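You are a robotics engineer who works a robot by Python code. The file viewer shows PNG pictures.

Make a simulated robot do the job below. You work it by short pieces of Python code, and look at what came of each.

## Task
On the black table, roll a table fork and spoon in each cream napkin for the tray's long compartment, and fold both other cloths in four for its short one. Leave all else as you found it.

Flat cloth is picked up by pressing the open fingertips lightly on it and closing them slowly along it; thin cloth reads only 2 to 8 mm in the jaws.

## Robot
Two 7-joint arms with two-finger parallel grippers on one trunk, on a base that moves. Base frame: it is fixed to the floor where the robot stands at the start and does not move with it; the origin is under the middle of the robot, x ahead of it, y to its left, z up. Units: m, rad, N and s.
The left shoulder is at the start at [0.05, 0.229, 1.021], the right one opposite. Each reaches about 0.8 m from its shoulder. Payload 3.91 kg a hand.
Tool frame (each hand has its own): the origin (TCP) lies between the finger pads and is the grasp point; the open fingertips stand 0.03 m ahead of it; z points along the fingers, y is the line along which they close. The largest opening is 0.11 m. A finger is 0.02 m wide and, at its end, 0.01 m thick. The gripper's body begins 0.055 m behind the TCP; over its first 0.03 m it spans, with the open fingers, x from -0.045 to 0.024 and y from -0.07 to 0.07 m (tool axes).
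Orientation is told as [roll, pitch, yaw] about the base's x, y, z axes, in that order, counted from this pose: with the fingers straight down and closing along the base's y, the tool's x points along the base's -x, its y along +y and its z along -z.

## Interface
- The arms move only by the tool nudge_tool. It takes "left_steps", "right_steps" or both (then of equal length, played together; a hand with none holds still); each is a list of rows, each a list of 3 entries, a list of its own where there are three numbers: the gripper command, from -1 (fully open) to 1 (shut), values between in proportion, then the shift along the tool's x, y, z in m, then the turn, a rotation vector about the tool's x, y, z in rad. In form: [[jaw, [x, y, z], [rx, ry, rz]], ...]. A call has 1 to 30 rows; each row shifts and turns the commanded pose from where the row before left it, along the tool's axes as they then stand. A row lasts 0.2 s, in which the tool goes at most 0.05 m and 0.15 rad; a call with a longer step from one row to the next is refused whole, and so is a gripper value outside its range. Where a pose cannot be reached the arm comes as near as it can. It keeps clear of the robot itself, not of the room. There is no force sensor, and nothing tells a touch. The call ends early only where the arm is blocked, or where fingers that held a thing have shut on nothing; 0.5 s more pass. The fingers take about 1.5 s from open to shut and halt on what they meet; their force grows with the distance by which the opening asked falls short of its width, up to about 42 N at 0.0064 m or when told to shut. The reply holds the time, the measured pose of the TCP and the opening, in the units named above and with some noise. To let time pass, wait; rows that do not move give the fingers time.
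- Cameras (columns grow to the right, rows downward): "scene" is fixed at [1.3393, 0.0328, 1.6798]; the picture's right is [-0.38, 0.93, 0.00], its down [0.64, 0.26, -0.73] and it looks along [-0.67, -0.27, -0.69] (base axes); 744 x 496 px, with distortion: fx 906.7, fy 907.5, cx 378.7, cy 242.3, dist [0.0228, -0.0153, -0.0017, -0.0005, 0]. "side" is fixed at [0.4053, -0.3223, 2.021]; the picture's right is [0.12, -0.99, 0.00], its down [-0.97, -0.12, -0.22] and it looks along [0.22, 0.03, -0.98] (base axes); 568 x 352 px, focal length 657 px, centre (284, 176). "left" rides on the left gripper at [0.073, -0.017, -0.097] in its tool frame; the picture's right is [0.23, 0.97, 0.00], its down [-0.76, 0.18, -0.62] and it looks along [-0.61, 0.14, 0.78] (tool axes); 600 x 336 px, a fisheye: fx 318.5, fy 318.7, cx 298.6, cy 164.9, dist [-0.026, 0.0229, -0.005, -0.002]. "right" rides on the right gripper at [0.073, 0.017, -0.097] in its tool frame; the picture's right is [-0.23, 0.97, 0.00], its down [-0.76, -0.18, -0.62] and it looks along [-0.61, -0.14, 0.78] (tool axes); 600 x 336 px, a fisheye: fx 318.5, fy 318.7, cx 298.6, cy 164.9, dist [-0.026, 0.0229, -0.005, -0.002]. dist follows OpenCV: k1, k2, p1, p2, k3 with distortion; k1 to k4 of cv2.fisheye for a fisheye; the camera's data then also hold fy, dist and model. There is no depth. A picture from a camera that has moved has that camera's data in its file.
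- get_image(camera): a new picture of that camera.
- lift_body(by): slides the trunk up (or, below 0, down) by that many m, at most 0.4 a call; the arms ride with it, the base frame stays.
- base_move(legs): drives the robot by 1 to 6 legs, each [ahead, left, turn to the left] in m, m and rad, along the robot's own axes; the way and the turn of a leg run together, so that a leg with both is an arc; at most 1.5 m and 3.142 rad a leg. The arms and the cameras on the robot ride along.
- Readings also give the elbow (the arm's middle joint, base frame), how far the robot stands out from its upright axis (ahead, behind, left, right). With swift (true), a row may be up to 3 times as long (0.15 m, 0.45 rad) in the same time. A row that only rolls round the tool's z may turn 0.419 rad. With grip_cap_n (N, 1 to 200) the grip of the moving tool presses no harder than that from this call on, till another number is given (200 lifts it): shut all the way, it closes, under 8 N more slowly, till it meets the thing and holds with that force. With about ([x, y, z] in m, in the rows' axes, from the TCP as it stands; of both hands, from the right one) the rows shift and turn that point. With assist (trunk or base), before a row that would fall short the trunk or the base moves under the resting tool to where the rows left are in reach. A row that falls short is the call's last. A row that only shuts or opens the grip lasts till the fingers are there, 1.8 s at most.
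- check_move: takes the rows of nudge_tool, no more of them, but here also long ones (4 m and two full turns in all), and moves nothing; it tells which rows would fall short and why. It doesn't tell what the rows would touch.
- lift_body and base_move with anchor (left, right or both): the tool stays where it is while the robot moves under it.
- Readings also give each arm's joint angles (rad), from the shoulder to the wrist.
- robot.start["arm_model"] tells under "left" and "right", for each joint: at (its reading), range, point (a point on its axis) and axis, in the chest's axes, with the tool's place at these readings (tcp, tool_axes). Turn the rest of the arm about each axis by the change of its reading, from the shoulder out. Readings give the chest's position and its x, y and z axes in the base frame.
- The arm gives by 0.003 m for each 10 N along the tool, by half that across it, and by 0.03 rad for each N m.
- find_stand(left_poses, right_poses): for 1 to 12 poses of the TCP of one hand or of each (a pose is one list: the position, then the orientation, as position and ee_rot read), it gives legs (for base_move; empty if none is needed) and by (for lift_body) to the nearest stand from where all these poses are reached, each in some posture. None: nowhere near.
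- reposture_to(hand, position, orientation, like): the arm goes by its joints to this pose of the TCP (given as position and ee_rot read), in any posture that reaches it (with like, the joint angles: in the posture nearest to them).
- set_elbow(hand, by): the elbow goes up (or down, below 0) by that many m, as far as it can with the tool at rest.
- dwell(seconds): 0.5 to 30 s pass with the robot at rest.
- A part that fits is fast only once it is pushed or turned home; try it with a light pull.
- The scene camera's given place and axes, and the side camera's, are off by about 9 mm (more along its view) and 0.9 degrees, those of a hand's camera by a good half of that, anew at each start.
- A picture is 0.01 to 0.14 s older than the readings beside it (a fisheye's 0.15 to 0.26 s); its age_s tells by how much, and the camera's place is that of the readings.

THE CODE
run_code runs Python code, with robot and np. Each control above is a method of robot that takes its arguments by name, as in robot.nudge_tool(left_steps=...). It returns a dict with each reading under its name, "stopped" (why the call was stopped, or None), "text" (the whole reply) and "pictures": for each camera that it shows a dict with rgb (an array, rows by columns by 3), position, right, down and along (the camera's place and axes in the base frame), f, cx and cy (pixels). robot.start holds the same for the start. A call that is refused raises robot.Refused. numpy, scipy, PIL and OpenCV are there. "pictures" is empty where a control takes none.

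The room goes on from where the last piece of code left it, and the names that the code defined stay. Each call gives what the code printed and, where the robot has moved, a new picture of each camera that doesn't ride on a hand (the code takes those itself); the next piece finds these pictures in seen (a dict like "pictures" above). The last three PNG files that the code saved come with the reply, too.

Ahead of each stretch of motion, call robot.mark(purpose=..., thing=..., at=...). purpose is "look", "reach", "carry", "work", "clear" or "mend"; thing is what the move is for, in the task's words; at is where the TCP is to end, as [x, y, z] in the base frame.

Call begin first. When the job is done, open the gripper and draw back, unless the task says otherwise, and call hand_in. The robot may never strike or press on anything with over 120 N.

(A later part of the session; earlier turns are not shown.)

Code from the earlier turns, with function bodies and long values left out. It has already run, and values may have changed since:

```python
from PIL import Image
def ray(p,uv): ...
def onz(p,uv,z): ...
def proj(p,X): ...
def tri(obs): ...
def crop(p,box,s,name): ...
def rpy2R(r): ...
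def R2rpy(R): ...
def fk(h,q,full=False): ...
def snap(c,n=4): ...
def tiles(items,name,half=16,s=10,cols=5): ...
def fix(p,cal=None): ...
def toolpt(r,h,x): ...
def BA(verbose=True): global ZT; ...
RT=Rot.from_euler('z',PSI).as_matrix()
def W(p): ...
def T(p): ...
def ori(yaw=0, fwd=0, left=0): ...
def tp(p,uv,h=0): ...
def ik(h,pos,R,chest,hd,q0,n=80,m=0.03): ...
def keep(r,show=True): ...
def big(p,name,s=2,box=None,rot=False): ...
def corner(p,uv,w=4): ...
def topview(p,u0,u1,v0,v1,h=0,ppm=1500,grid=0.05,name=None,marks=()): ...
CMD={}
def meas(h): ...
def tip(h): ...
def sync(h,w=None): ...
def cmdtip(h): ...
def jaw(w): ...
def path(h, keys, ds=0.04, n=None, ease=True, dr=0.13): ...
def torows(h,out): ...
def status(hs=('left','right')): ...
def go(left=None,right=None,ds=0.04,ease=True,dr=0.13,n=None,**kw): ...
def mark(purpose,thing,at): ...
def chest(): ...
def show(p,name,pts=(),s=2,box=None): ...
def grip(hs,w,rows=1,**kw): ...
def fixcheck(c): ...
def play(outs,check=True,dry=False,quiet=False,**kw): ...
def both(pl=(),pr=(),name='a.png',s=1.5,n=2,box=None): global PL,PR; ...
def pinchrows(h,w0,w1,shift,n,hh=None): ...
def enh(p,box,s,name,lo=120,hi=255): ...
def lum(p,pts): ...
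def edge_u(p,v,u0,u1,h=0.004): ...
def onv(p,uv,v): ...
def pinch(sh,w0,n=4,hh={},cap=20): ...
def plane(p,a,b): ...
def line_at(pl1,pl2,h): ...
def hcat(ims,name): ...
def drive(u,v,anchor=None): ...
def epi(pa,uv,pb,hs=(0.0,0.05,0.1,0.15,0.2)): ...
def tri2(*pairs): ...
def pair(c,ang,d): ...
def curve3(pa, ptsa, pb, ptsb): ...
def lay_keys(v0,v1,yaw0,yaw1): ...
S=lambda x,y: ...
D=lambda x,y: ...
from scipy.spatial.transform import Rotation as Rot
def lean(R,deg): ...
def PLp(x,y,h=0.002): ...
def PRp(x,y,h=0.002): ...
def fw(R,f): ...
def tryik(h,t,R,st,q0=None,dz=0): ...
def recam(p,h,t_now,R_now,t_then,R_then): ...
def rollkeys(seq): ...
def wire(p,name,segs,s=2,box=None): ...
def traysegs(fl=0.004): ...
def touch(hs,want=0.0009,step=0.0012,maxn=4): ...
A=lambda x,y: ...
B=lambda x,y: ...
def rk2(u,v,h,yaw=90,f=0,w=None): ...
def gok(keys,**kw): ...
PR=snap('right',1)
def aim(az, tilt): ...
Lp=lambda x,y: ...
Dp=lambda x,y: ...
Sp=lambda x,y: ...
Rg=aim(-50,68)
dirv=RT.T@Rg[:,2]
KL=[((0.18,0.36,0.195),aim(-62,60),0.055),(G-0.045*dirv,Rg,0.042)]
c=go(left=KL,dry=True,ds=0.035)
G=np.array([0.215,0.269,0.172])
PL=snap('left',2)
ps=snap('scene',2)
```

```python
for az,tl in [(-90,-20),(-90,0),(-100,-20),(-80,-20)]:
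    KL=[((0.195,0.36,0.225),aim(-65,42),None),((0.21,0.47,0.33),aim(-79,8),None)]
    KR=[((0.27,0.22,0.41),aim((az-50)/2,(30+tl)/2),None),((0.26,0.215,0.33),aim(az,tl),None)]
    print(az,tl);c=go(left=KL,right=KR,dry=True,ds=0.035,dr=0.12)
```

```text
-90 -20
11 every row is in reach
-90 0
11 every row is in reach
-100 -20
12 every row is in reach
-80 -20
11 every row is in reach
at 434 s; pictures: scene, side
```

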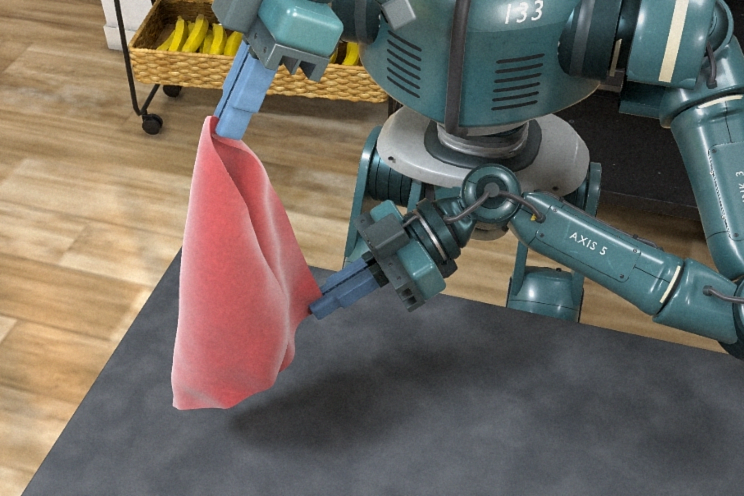

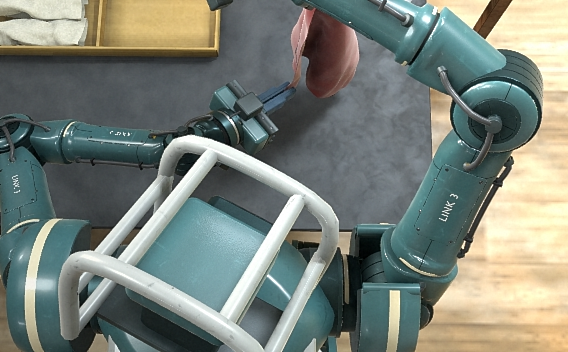

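```python
mark('work','red cloth',(0.235,0.34,0.33))
az,tl=-100,-20
KL=[((0.195,0.36,0.225),aim(-65,42),None),((0.21,0.47,0.33),aim(-79,8),None)]
KR=[((0.27,0.22,0.41),aim((az-50)/2,(30+tl)/2),None),((0.26,0.215,0.33),aim(az,tl),None)]
go(left=KL,right=KR,ds=0.035,dr=0.12)
```

```text
t 436.8 rows 12
left tip [0.2097 0.4709 0.3304] meas-cmd mm [-0.3  0.9  0.4] rot [-0.003  0.002 -0.   ] w 0.0017 q [1.876, 0.651, -1.269, 1.848, 1.977, -1.813, -0.058]
right tip [0.2594 0.2162 0.3297] meas-cmd mm [-0.6  1.2 -0.3] rot [-0.    -0.002  0.   ] w 0.0017 q [2.353, 0.791, -1.986, 1.754, 2.295, -1.347, 2.601]
at 437 s; pictures: scene, side
```

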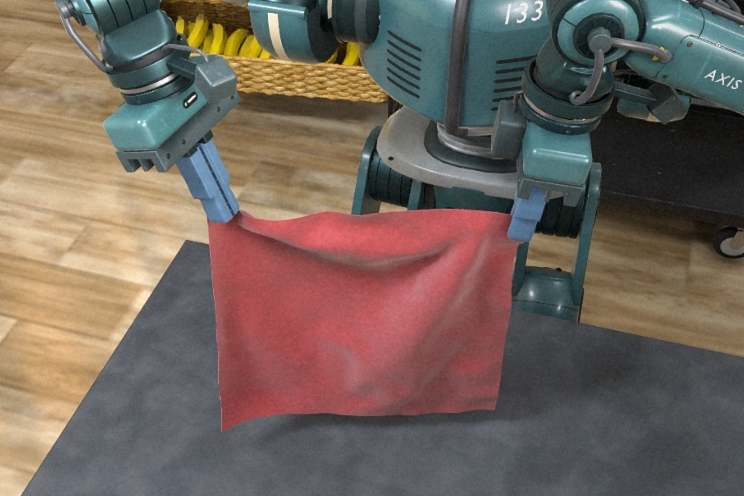

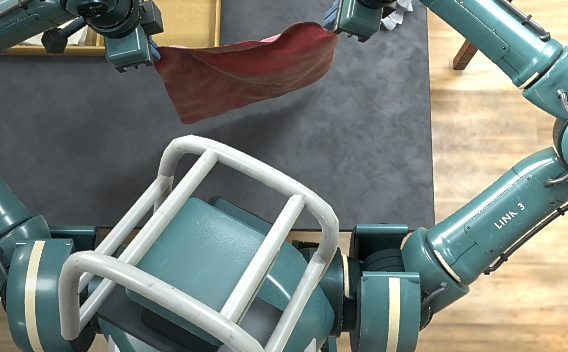

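```python
both(name='a.png',n=1);ps=snap('scene',2);pd=snap('side',2)
show(ps,'b.png',s=2.8,box=(150,110,570,496));show(pd,'c.png',s=4,box=(120,0,400,170))
```

```text
at 438 s; pictures: a.png, b.png, c.png
```

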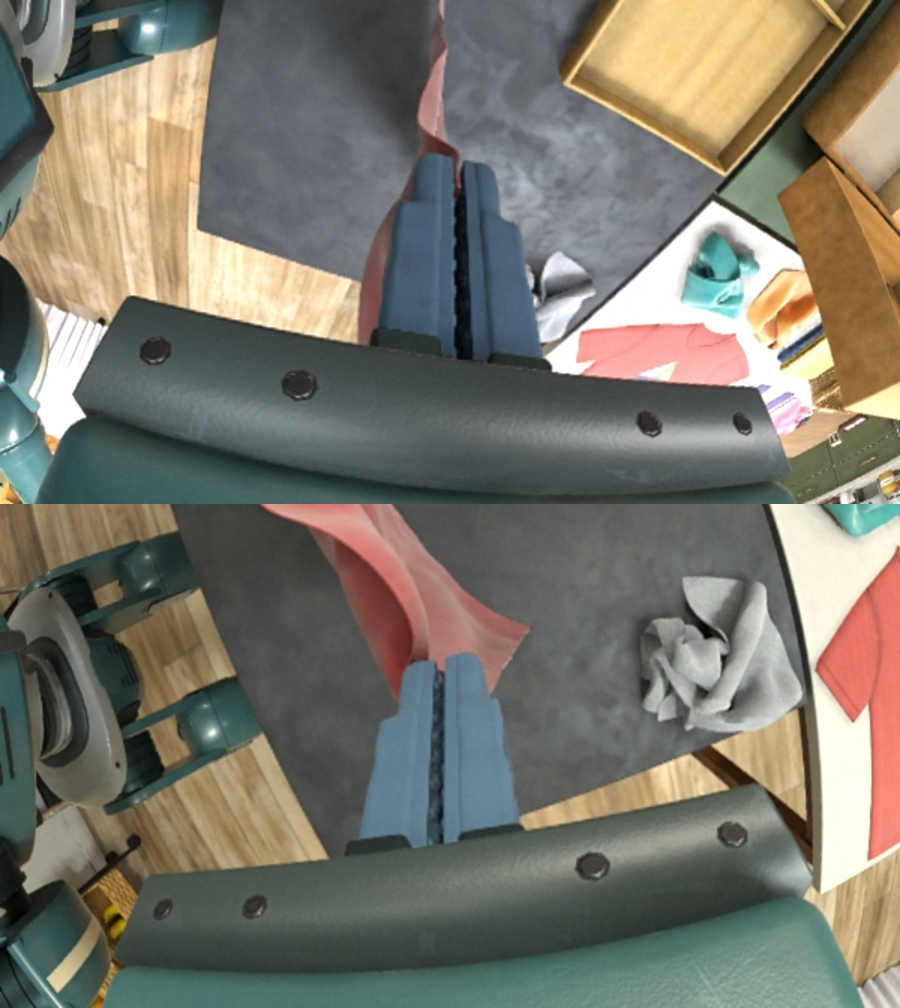

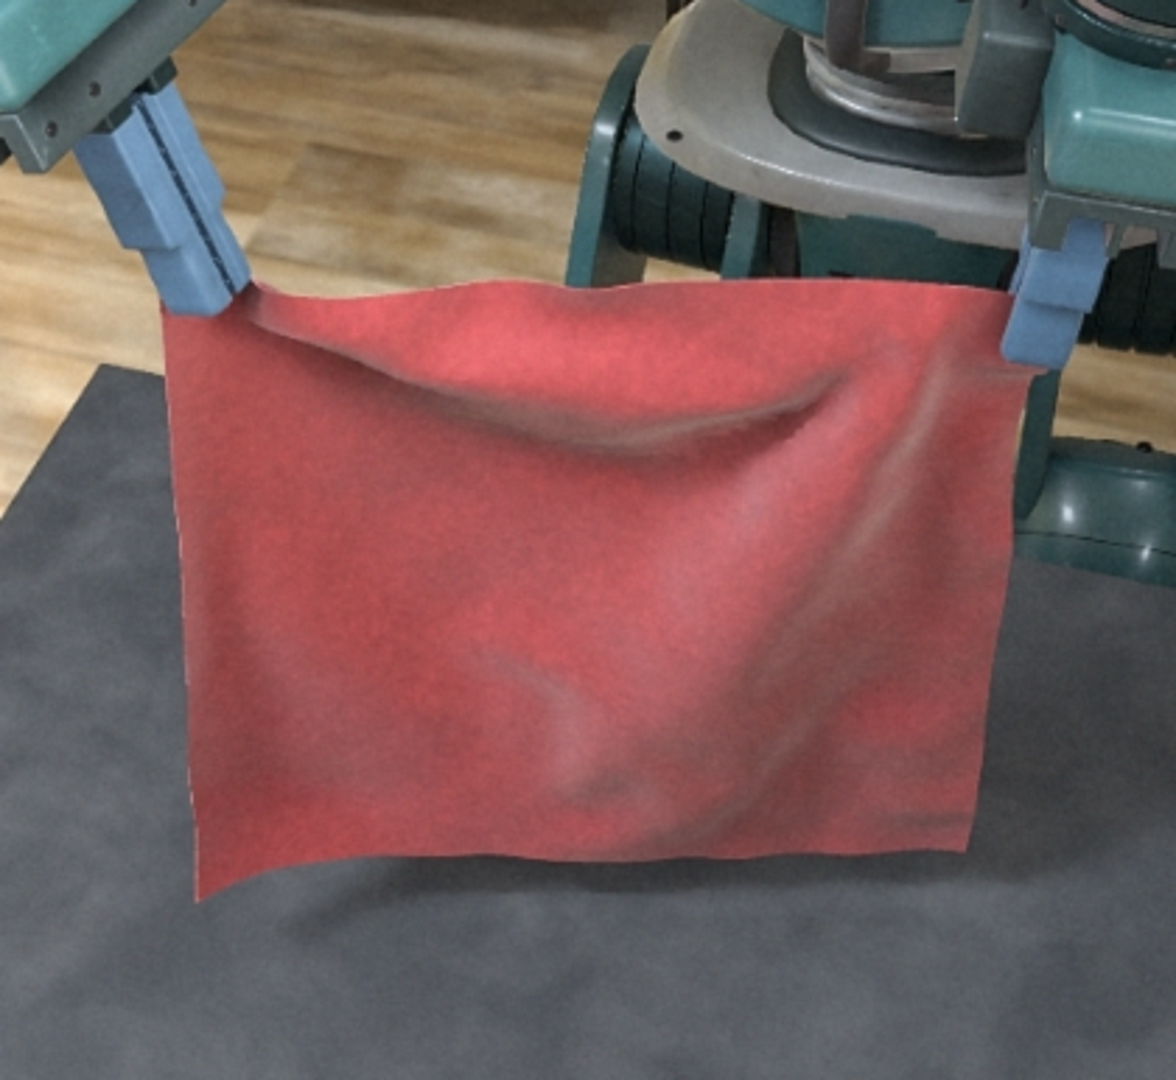

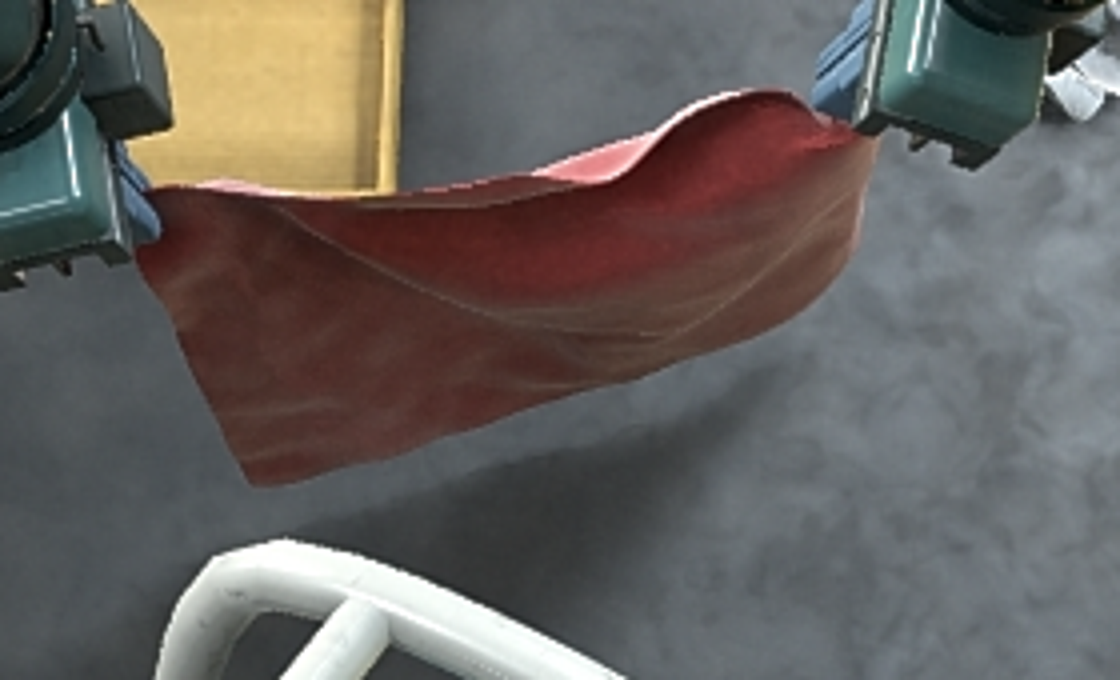

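```python
Sp=lambda x,y:(150+x/2.8,110+y/2.8)
BL=tri2((ps,Sp(967,850)),(pd,(120+250/4,485/4)));BR=tri2((ps,Sp(198,902)),(PR,(530/1.5,122/1.5)))
print(BL,BR,np.linalg.norm(BL[0]-BR[0]))
print(tip('left')-BL[0],tip('right')-BR[0])
ps=snap('scene',6)
a=Image.fromarray(ps['rgb']).crop((185,170,285,270)).resize((700,700),Image.BICUBIC);b=Image.fromarray(ps['rgb']).crop((460,180,560,280)).resize((700,700),Image.BICUBIC)
c=Image.new('RGB',(1400,700));c.paste(a,(0,0));c.paste(b,(700,0));c.save('a.png')
both(name='b.png',n=3,s=4,box=(200,40,400,170))
```

```text
(array([0.1952, 0.473 , 0.0383]), [0.0001, 0.0001]) (array([0.3068, 0.1948, 0.0469]), [0.0021, 0.0021]) 0.2998729064120332
[ 0.0145 -0.0021  0.2921] [-0.0474  0.0214  0.2828]
at 438 s; pictures: a.png, b.png
```

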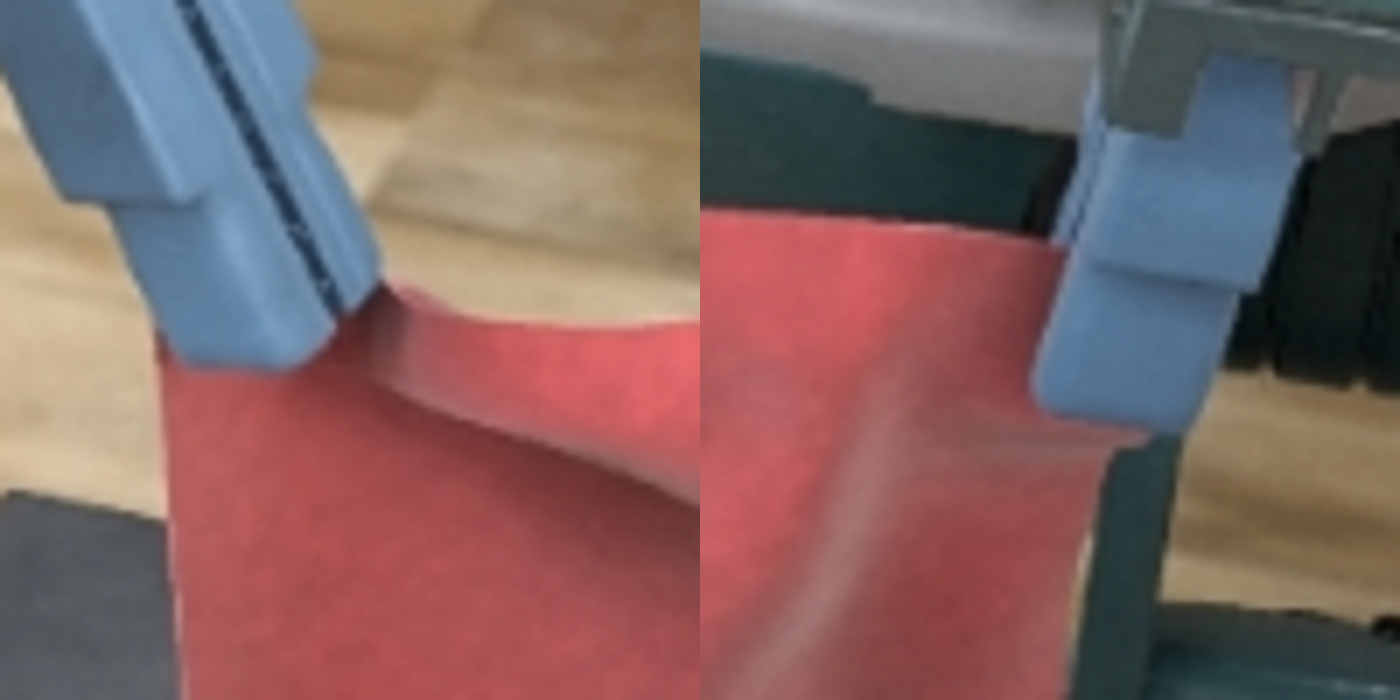

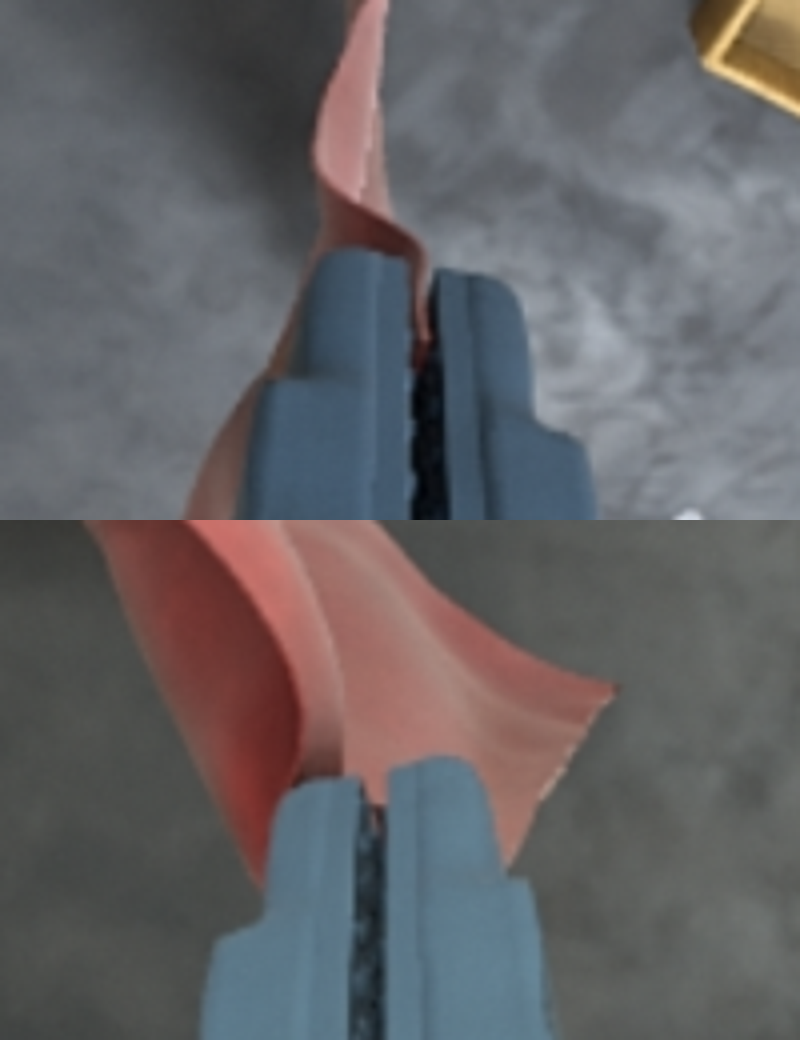

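```python
VC=0.345;SP=0.272
RLh=aim(-90,8);RRh=aim(-105,-20)
def lay(keys,RL=None,RR=None,vc=None,sp=None,**kw):
    RL=RLh if RL is None else RL;RR=RRh if RR is None else RR;vc=vc or VC;sp=sp or SP
    return go(left=[((u,vc+sp/2,h),fw(RL,f),None) for u,h,f in keys],right=[((u,vc-sp/2,h),fw(RR,f),None) for u,h,f in keys],**kw)
K=[(0.27,0.315,0),(0.258,0.28,0),(0.20,0.222,0),(0.125,0.145,0)]
mark('work','red cloth, first fold',(0.275,VC,0.015))
c=lay(K,dry=True,ds=0.03)
if fixcheck(c):
    lay(K,ds=0.03)
    ps=snap('scene',3);pd=snap('side',3);both(name='a.png',n=2)
    topview(ps,0.05,0.40,0.10,0.60,h=0.002,ppm=2000,grid=0.05,name='b.png')
```

```text
11 right hand would fall short: row 11 (row 11: joint 3, 7 at its end (1 is at the shoulder); short by 0.007 m and 0.0 rad; another posture of the arm reaches the last pose; with assist the robot looks for a place from which the rows are in reach)
at 438 s; pictures: scene, side
```

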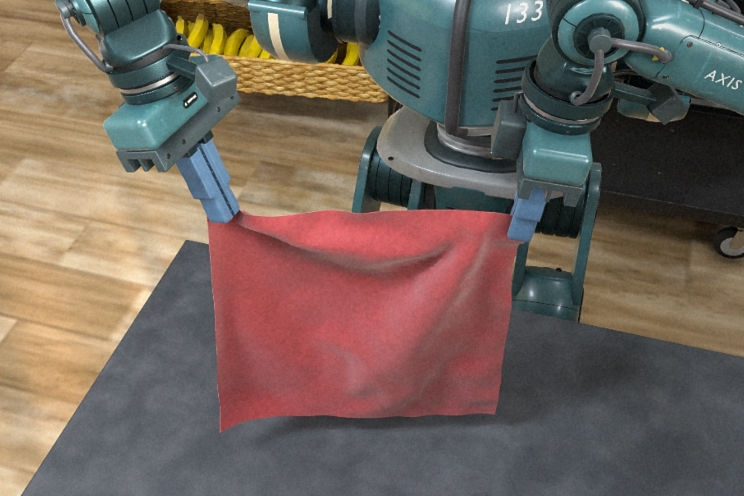

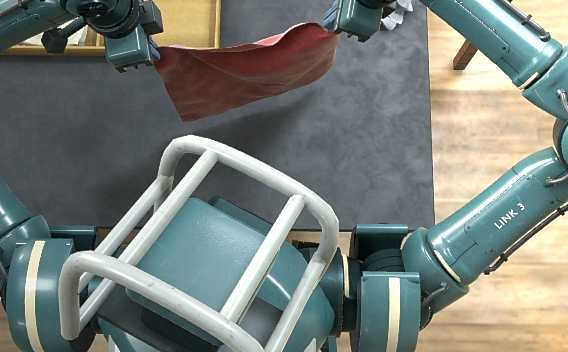

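```python
K2=K+[(0.17,0.125,-10),(0.215,0.08,-20),(0.245,0.035,-30),(0.255,0.014,-30)]
for az,tl in [(-98,-20),(-92,-20),(-95,-10),(-95,-30),(-85,-20)]:
    print(az,tl);c=lay(K2,RR=aim(az,tl),dry=True,ds=0.03)
```

```text
-98 -20
17 every row is in reach
-92 -20
17 every row is in reach
-95 -10
17 every row is in reach
-95 -30
17 every row is in reach
-85 -20
17 every row is in reach
at 438 s; pictures: scene, side
```

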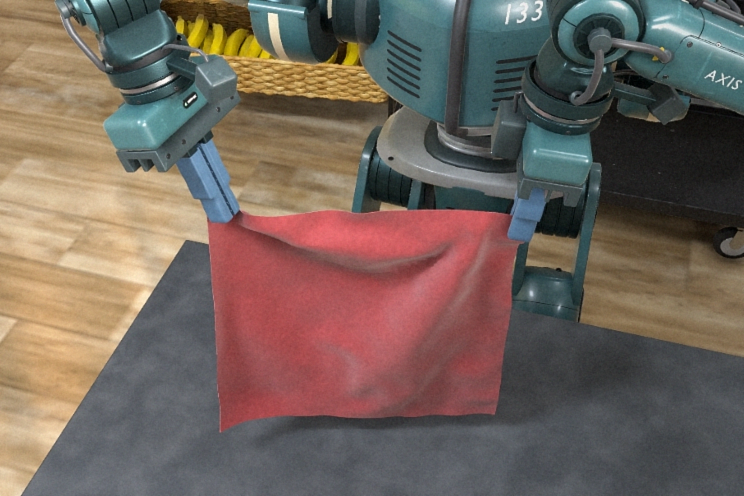

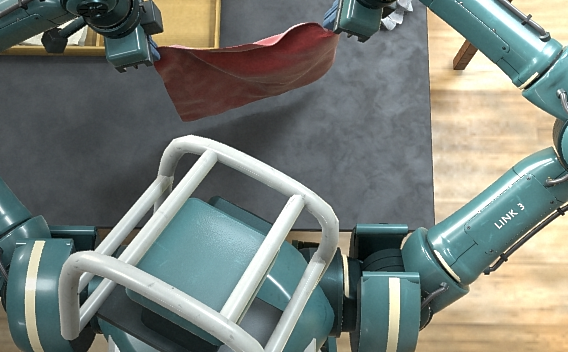

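```python
RRh=aim(-98,-20)
lay([(0.28,0.318,0)],ds=0.016,dr=0.05,quiet=True)
K=[(0.255,0.285,0),(0.20,0.222,0),(0.125,0.145,0)]
lay(K,ds=0.03)
ps=snap('scene',3);pd=snap('side',3);both(name='a.png',n=2)
topview(ps,0.05,0.40,0.10,0.60,h=0.002,ppm=2000,grid=0.05,name='b.png')
```

```text
t 443.0 rows 9
left tip [0.1242 0.482  0.1452] meas-cmd mm [-0.8  1.   0.2] rot [-0.001  0.003  0.001] w 0.0017 q [1.587, 0.855, -1.515, 2.375, 1.637, -1.468, -0.045]
right tip [0.1242 0.21   0.1449] meas-cmd mm [-0.8  1.  -0.1] rot [ 0.002  0.002 -0.001] w 0.0017 q [2.203, 1.089, -2.232, 2.457, 1.758, -0.958, 2.937]
at 443 s; pictures: scene, side, a.png, b.png
```

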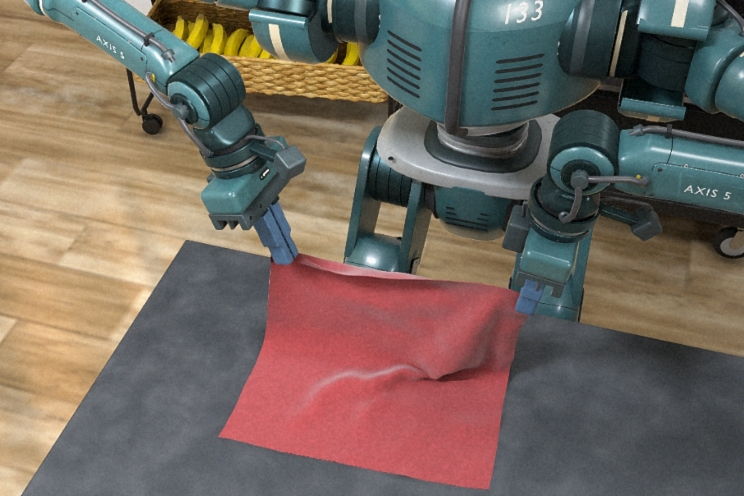

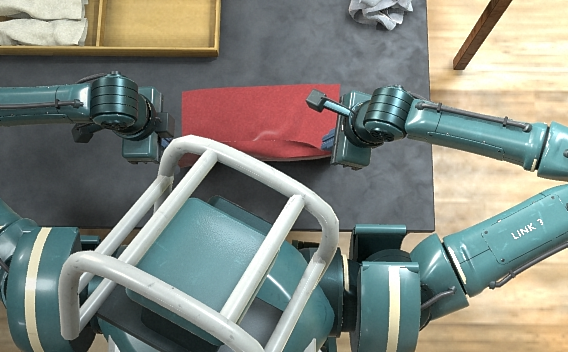

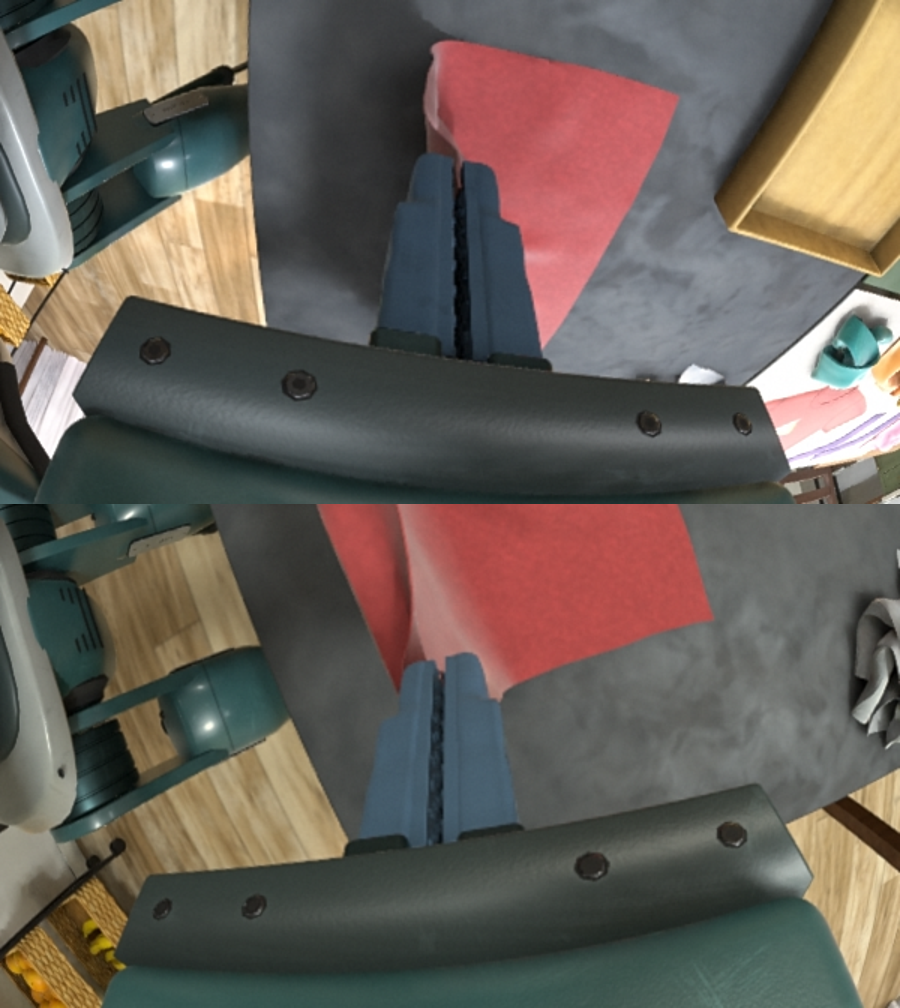

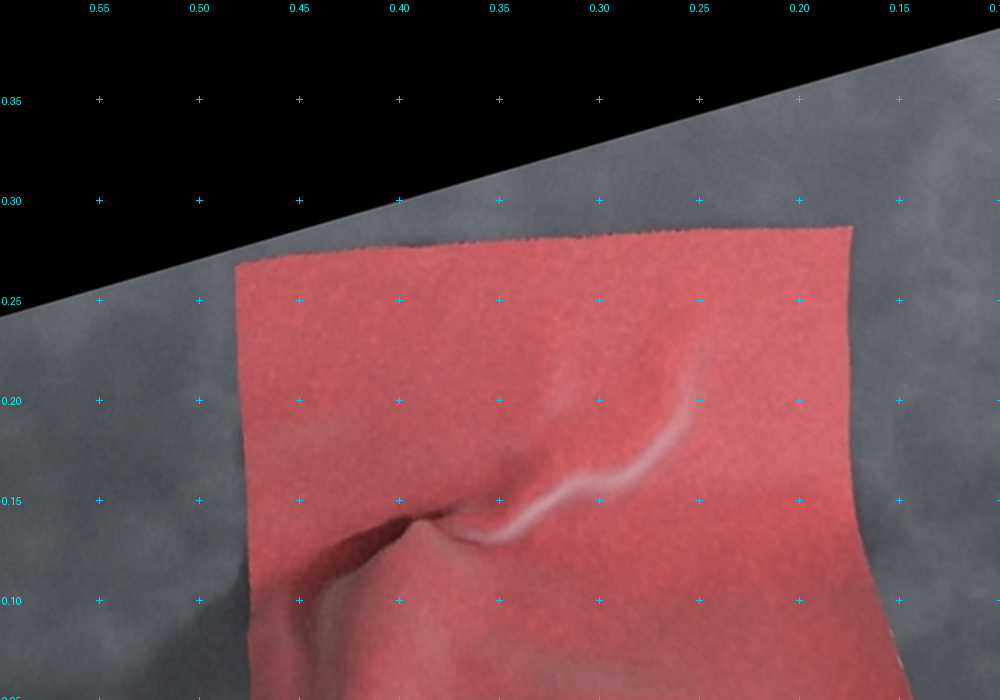

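```python
print(PLp(678,97),PRp(712,620),tp(pd,(182,90.5),0.002))
KL=[((0.165,0.477,0.125),fw(RLh,-10),None),((0.21,0.472,0.08),fw(RLh,-22),None),((0.243,0.470,0.032),fw(RLh,-32),None)]
KR=[((0.172,0.205,0.125),fw(RRh,-10),None),((0.222,0.200,0.08),fw(RRh,-22),None),((0.260,0.197,0.032),fw(RRh,-32),None)]
go(left=KL,right=KR,ds=0.028)
ps=snap('scene',3);pd=snap('side',3);both(name='a.png',n=2)
show(ps,'b.png',s=3,box=(170,290,590,496));show(pd,'c.png',s=4,box=(130,50,400,200))
```

```text
[0.27   0.4812 0.002 ] [0.2795 0.1757 0.002 ] [[0.2689 0.4829 0.002 ]]
t 445.4 rows 8
left tip [0.2422 0.4707 0.032 ] meas-cmd mm [-0.8  0.7 -0. ] rot [-0.002  0.002 -0.   ] w 0.0017 q [1.321, 0.461, -1.59, 1.293, 1.901, -1.653, -0.703]
right tip [0.2597 0.1977 0.0323] meas-cmd mm [-0.3  0.7  0.3] rot [-0.001 -0.001  0.002] w 0.0017 q [1.614, 0.595, -2.101, 1.316, 2.349, -1.326, 2.255]
at 446 s; pictures: scene, side, a.png, b.png, c.png
```

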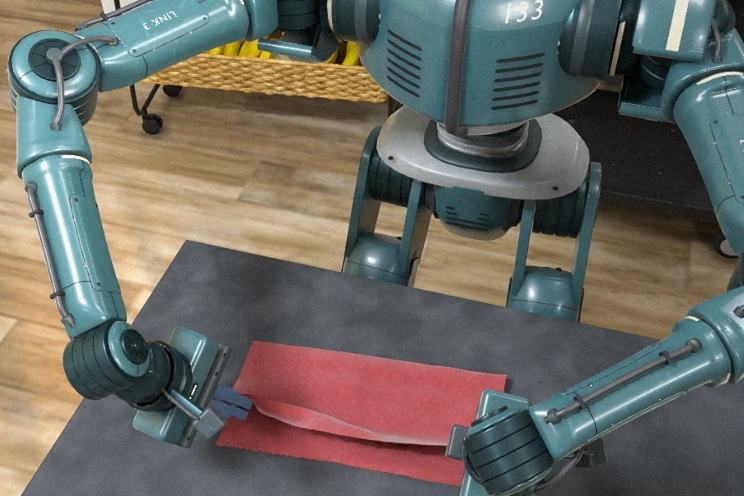

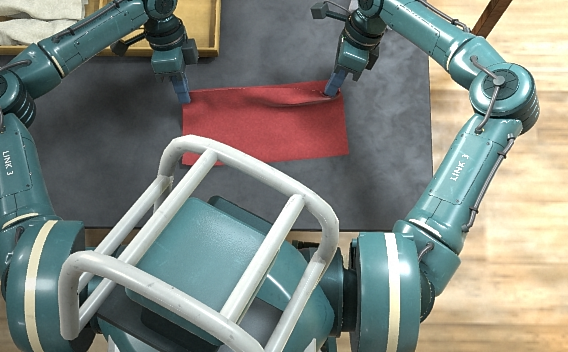

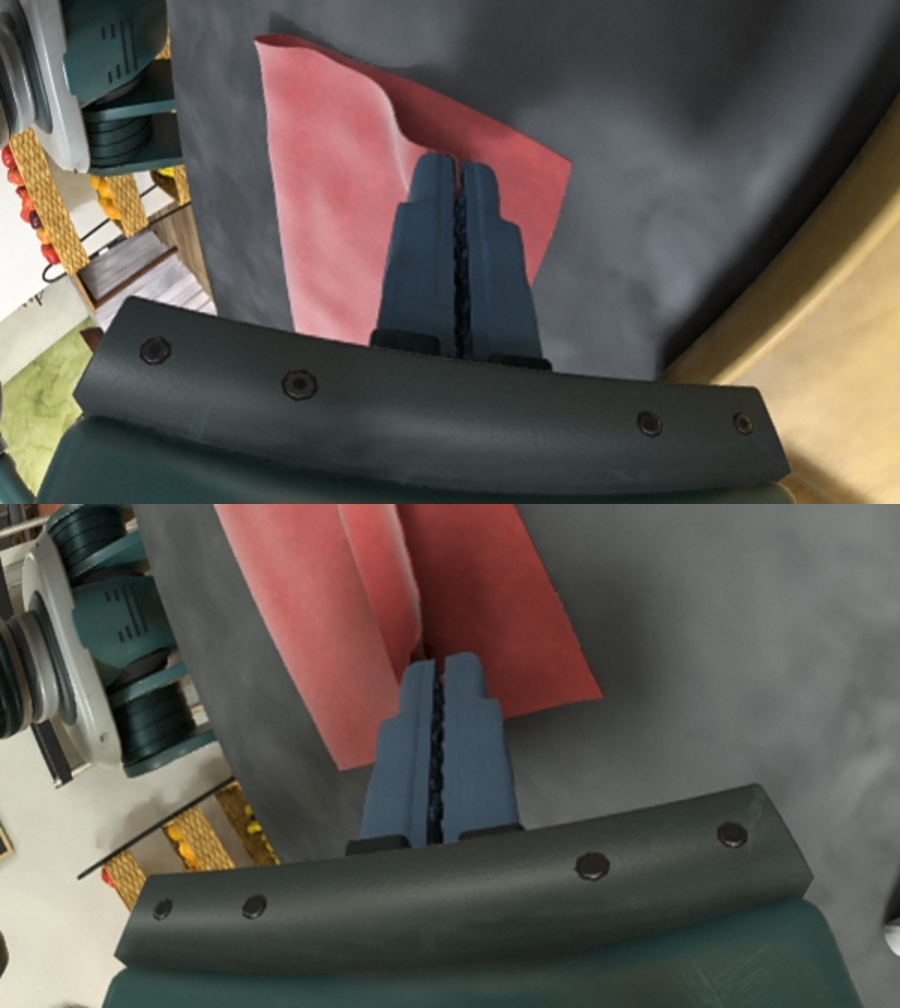

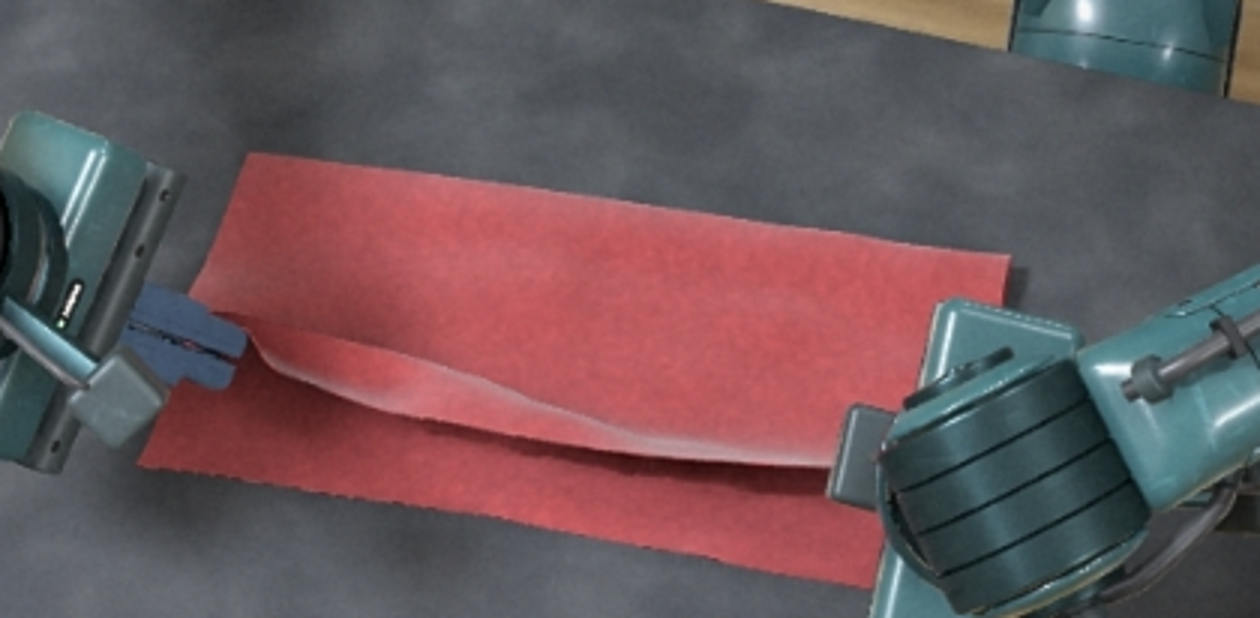

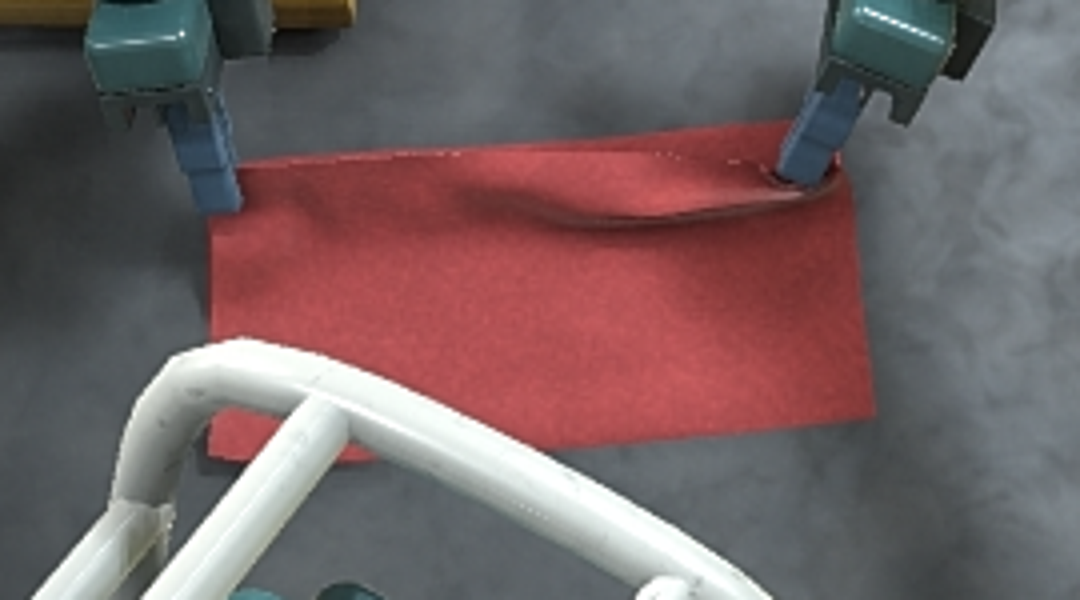

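```python
print('L corner',PLp(572,163),'fold',PLp(254,38,0.006))
print('R corner',PRp(603,697),'fold',PRp(340,770,0.004))
Sp=lambda x,y:(170+x/3,290+y/3)
print('scene R corner',tp(ps,Sp(137,465),0.002),'fold R',tp(ps,Sp(248,153),0.004),'fold L',tp(ps,Sp(1010,255),0.008))
Dp=lambda x,y:(130+x/4,50+y/4)
print('side fold',tp(pd,Dp(208,456),0.006),tp(pd,Dp(877,415),0.004))
def spin(R,deg): return R@Rot.from_rotvec([0,0,np.radians(deg)]).as_matrix()
Rr=spin(fw(RRh,-32),35);print(RT.T@Rr)
```

```text
L corner [0.2694 0.4825 0.002 ] fold [0.1116 0.4675 0.006 ]
R corner [0.2956 0.1766 0.002 ] fold [0.1422 0.1602 0.004 ]
scene R corner [[0.2985 0.1766 0.002 ]] fold R [[0.1477 0.1605 0.004 ]] fold L [[0.1153 0.4739 0.008 ]]
side fold [[0.1205 0.4755 0.006 ]] [[0.1445 0.1579 0.004 ]]
[[ 0.721   0.5203 -0.4576]
 [ 0.6824 -0.6477  0.3387]
 [-0.1202 -0.5565 -0.8221]]
at 446 s; pictures: none, as the robot has not moved
```

```python
RLf=fw(RLh,-35);RRf=spin(fw(RRh,-35),25)
KL=[((0.255,0.4715,0.013),RLf,None)];KR=[((0.279,0.198,0.015),RRf,None)]
KL2=[((0.257,0.472,0.018),RLf,0.016),((0.272,0.474,0.021),RLf,0.022),((0.285,0.478,0.045),RLf,0.026)]
KR2=[((0.281,0.196,0.020),RRf,0.016),((0.296,0.186,0.023),RRf,0.022),((0.308,0.178,0.047),RRf,0.026)]
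c=go(left=KL+KL2,right=KR+KR2,dry=True,ds=0.012)
if fixcheck(c):
    go(left=KL,right=KR,ds=0.012,dr=0.14)
    mark('clear','red cloth',(0.29,0.33,0.045))
    go(left=KL2[:1],right=KR2[:1],n=2,quiet=True)
    go(left=KL2[1:],right=KR2[1:],ds=0.012)
    ps=snap('scene',3);pd=snap('side',3);both(name='a.png',n=2)
    topview(pd,0.05,0.40,0.10,0.60,h=0.004,ppm=2000,grid=0.05,name='b.png');show(ps,'c.png',s=3,box=(170,290,590,496))
```

```text
10 every row is in reach
t 447.0 rows 5
left tip [0.2548 0.4718 0.013 ] meas-cmd mm [-0.2  0.3 -0. ] rot [-0.003 -0.002  0.001] w 0.0017 q [1.286, 0.389, -1.593, 1.124, 1.908, -1.689, -0.794]
right tip [0.2786 0.1983 0.0145] meas-cmd mm [-0.4  0.3 -0.5] rot [-0.004 -0.    -0.002] w 0.0017 q [1.534, 0.497, -2.087, 1.101, 2.389, -1.415, 2.62]
t 449.5 rows 5
left tip [0.2842 0.4787 0.045 ] meas-cmd mm [-0.8  0.7 -0. ] rot [-0.005 -0.002  0.001] w 0.0248 q [1.361, 0.34, -1.6, 0.986, 1.95, -1.768, -0.862]
right tip [0.308  0.1784 0.047 ] meas-cmd mm [-0.   0.4 -0. ] rot [-0.003 -0.001 -0.002] w 0.0248 q [1.56, 0.471, -2.056, 0.951, 2.4, -1.553, 2.562]
at 449 s; pictures: scene, side, a.png, b.png, c.png
```

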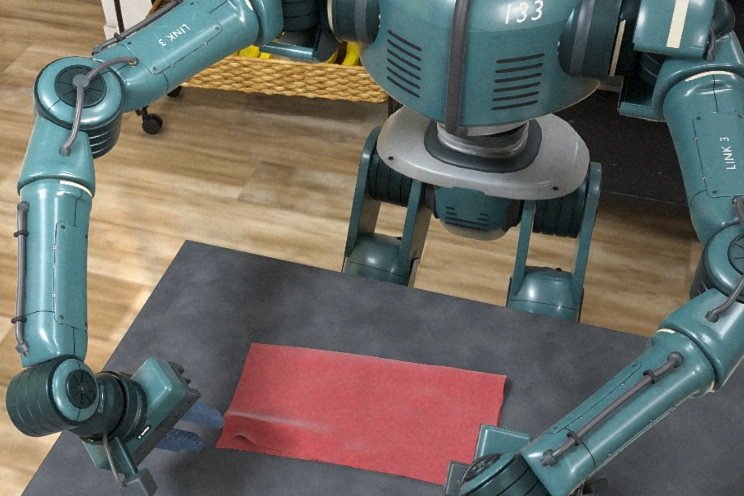

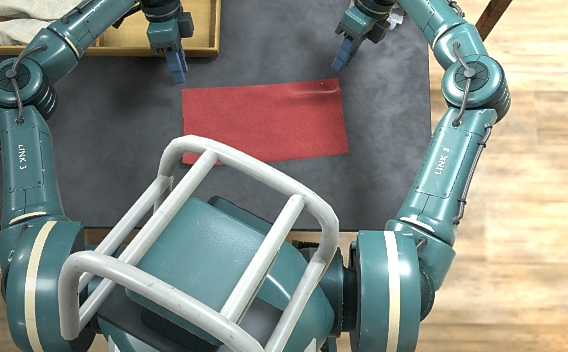

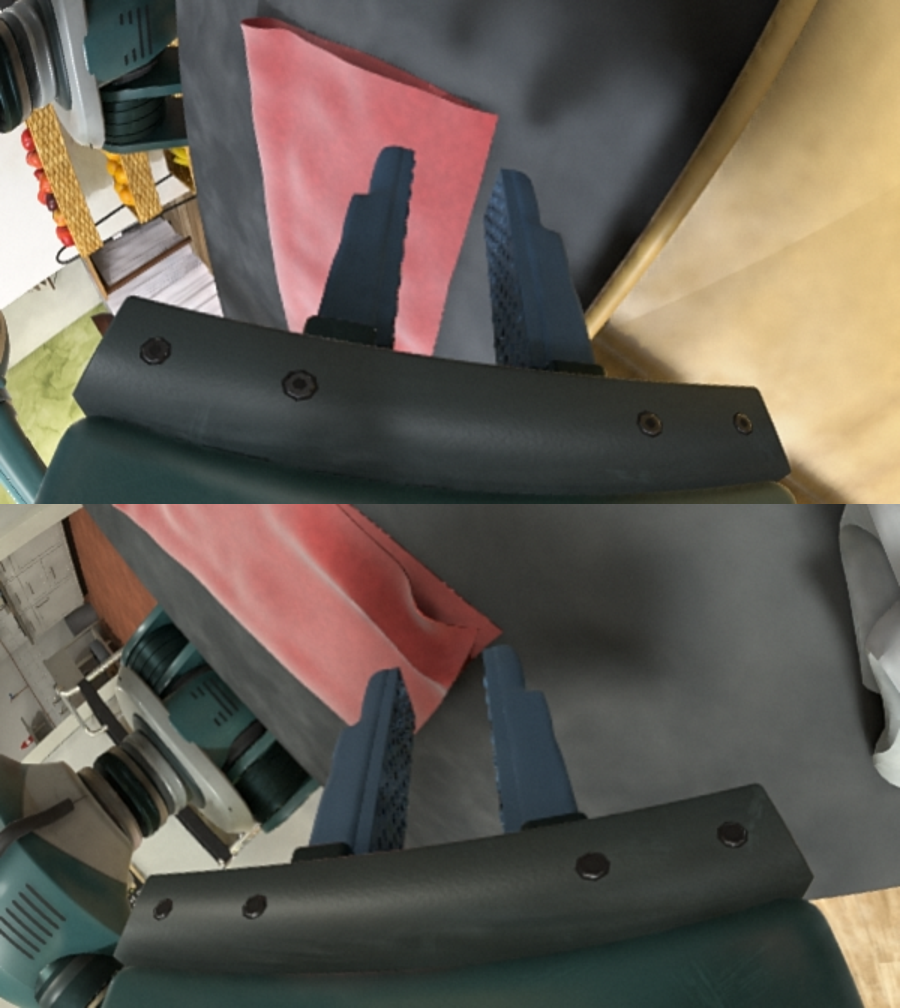

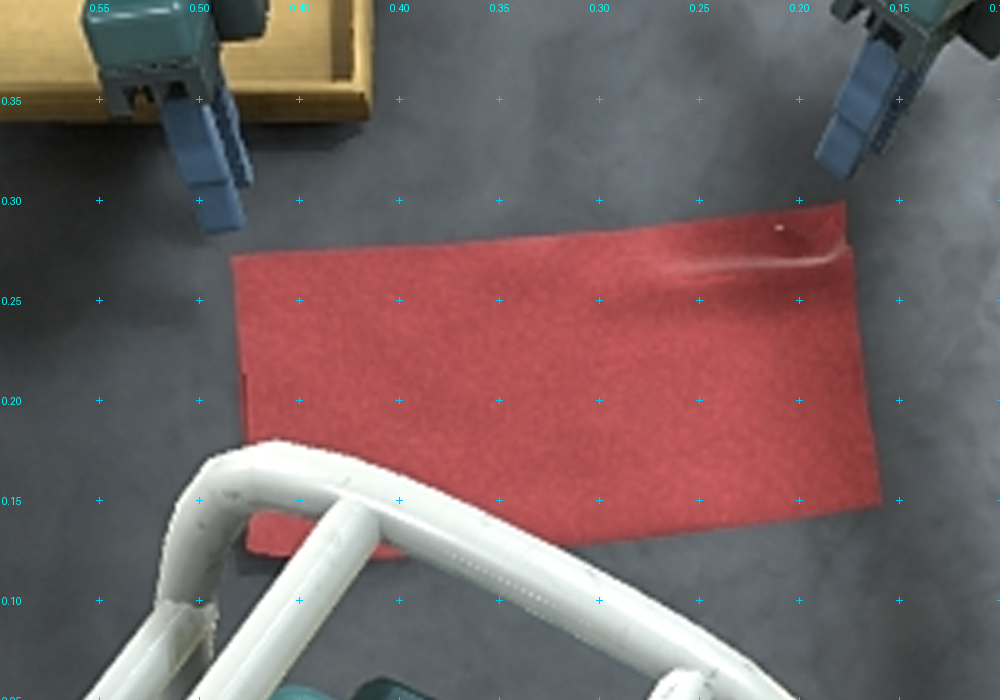

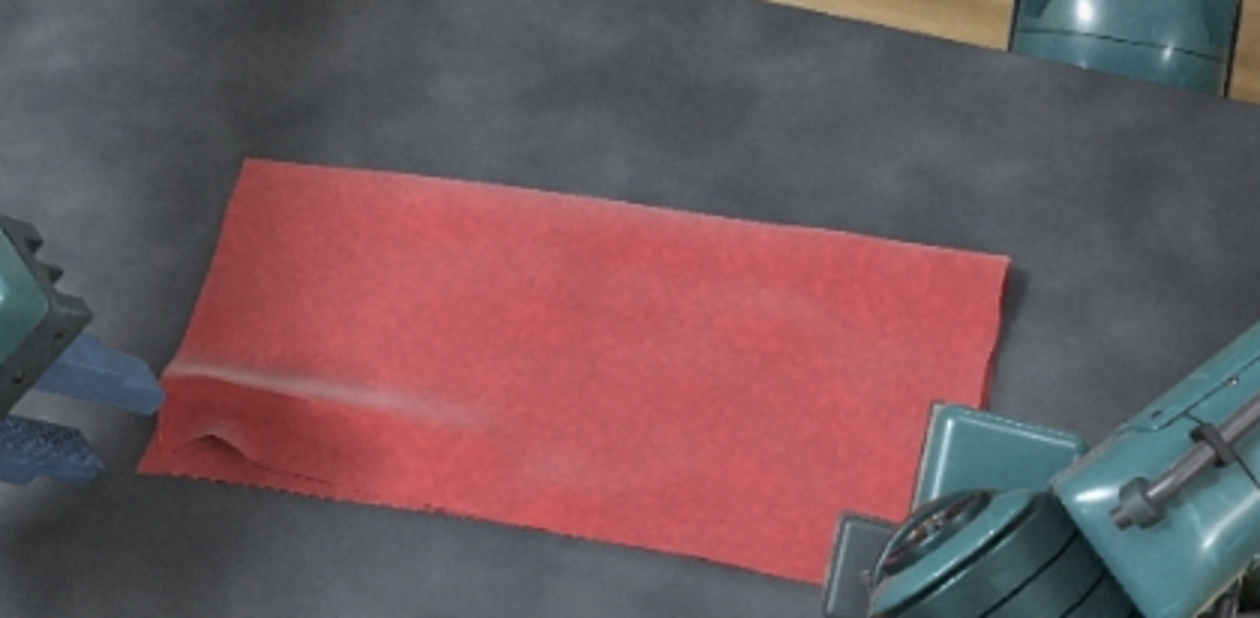

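```python
def chk(left=None,right=None):
    args={}
    for h,ks in (('left',left),('right',right)):
        if not ks: continue
        out=[];R=CMD[h][1];w=CMD[h][2]
        for k in ks:
            R=k[1] if k[1] is not None else R;w=k[2] if k[2] is not None else w
            out.append((W(np.array(k[0],float))-0.03*R[:,2],R,w))
        args[h+'_steps']=torows(h,out)
    c=robot.check_move(**args);print(c['text']);return c
def sl(R,d): return RT@Rot.from_rotvec(np.radians([d,0,0])).as_matrix()@RT.T@R   # fingers leaned to the left by d
# variant A: right end, rotate +90
LA=[((0.30,0.35,0.09),ori(-135),0.028),((0.28,0.19,0.05),lean(ori(-175),-8),0.028),((0.278,0.187,0.004),lean(ori(-175),-8),0.028),((0.28,0.32,0.2),lean(ori(-160),-8),0.0),((0.33,0.50,0.36),lean(ori(-120),-8),0.0),((0.385,0.592,0.33),fw(lean(ori(-90),-8),20),0.0),((0.535,0.592,0.16),fw(lean(ori(-90),-8),32),0.0),((0.40,0.592,0.025),fw(lean(ori(-90),-8),33),0.0)]
RA=[((0.23,0.17,0.09),ori(-60),0.028),((0.16,0.175,0.05),lean(ori(5),-8),0.028),((0.16,0.175,0.004),lean(ori(5),-8),0.028),((0.168,0.279,0.2),lean(ori(20),-8),0.0),((0.27,0.396,0.36),lean(ori(60),-8),0.0),((0.385,0.472,0.33),fw(lean(ori(90),-8),20),0.0),((0.535,0.472,0.16),fw(lean(ori(90),-8),32),0.0),((0.40,0.472,0.025),fw(lean(ori(90),-8),33),0.0)]
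print(RT.T@lean(ori(5),-8)[:,2],RT.T@lean(ori(-175),-8)[:,2])
chk(LA,RA)
# variant B: left end, no rotation
LB=[((0.27,0.48,0.06),ori(-135),0.028),((0.258,0.472,0.05),lean(ori(-177),-8),0.028),((0.258,0.472,0.004),lean(ori(-177),-8),0.028),((0.28,0.40,0.2),ori(-180),0.0),((0.40,0.42,0.36),ori(-180,15),0.0),((0.522,0.455,0.33),ori(-180,28),0.0),((0.522,0.61,0.16),ori(-180,28),0.0),((0.522,0.47,0.025),ori(-180,28,25),0.0)]
RB=[((0.22,0.30,0.09),ori(-60),0.028),((0.134,0.465,0.05),lean(ori(3),-8),0.028),((0.134,0.465,0.004),lean(ori(3),-8),0.028),((0.156,0.40,0.2),ori(0,14),0.0),((0.276,0.42,0.36),ori(0,28),0.0),((0.398,0.455,0.33),ori(0,38),0.0),((0.398,0.61,0.16),ori(0,38),0.0),((0.398,0.47,0.025),ori(0,38,25),0.0)]
chk(LB,RB)
```

```text
[ 0.1386  0.0121 -0.9903] [-0.1386 -0.0121 -0.9903]
left hand would fall short: row 2, 3 (row 2: joint 2 at its end (1 is at the shoulder); short by 0.006 m and 0.017 rad; another posture of the arm reaches the last pose; with assist the robot looks for a place from which the rows are in reach)
right hand would fall short: row 7 (row 7: joint 2 at its end (1 is at the shoulder); short by 0.043 m and 0.035 rad; the last pose is in reach with the trunk moved by -0.25 m; with assist the robot looks for a place from which the rows are in reach)
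left hand would fall short: row 8 (row 8: the arm would meet the other arm; short by 0.195 m and 0.419 rad; another posture of the arm reaches the last pose; with assist the robot looks for a place from which the rows are in reach)
right hand would fall short: row 7, 8 (row 7: joint 2 at its end (1 is at the shoulder); short by 0.088 m and 0.0 rad; another posture of the arm reaches the last pose; with assist the robot looks for a place from which the rows are in reach)
at 449 s; pictures: scene, side
```

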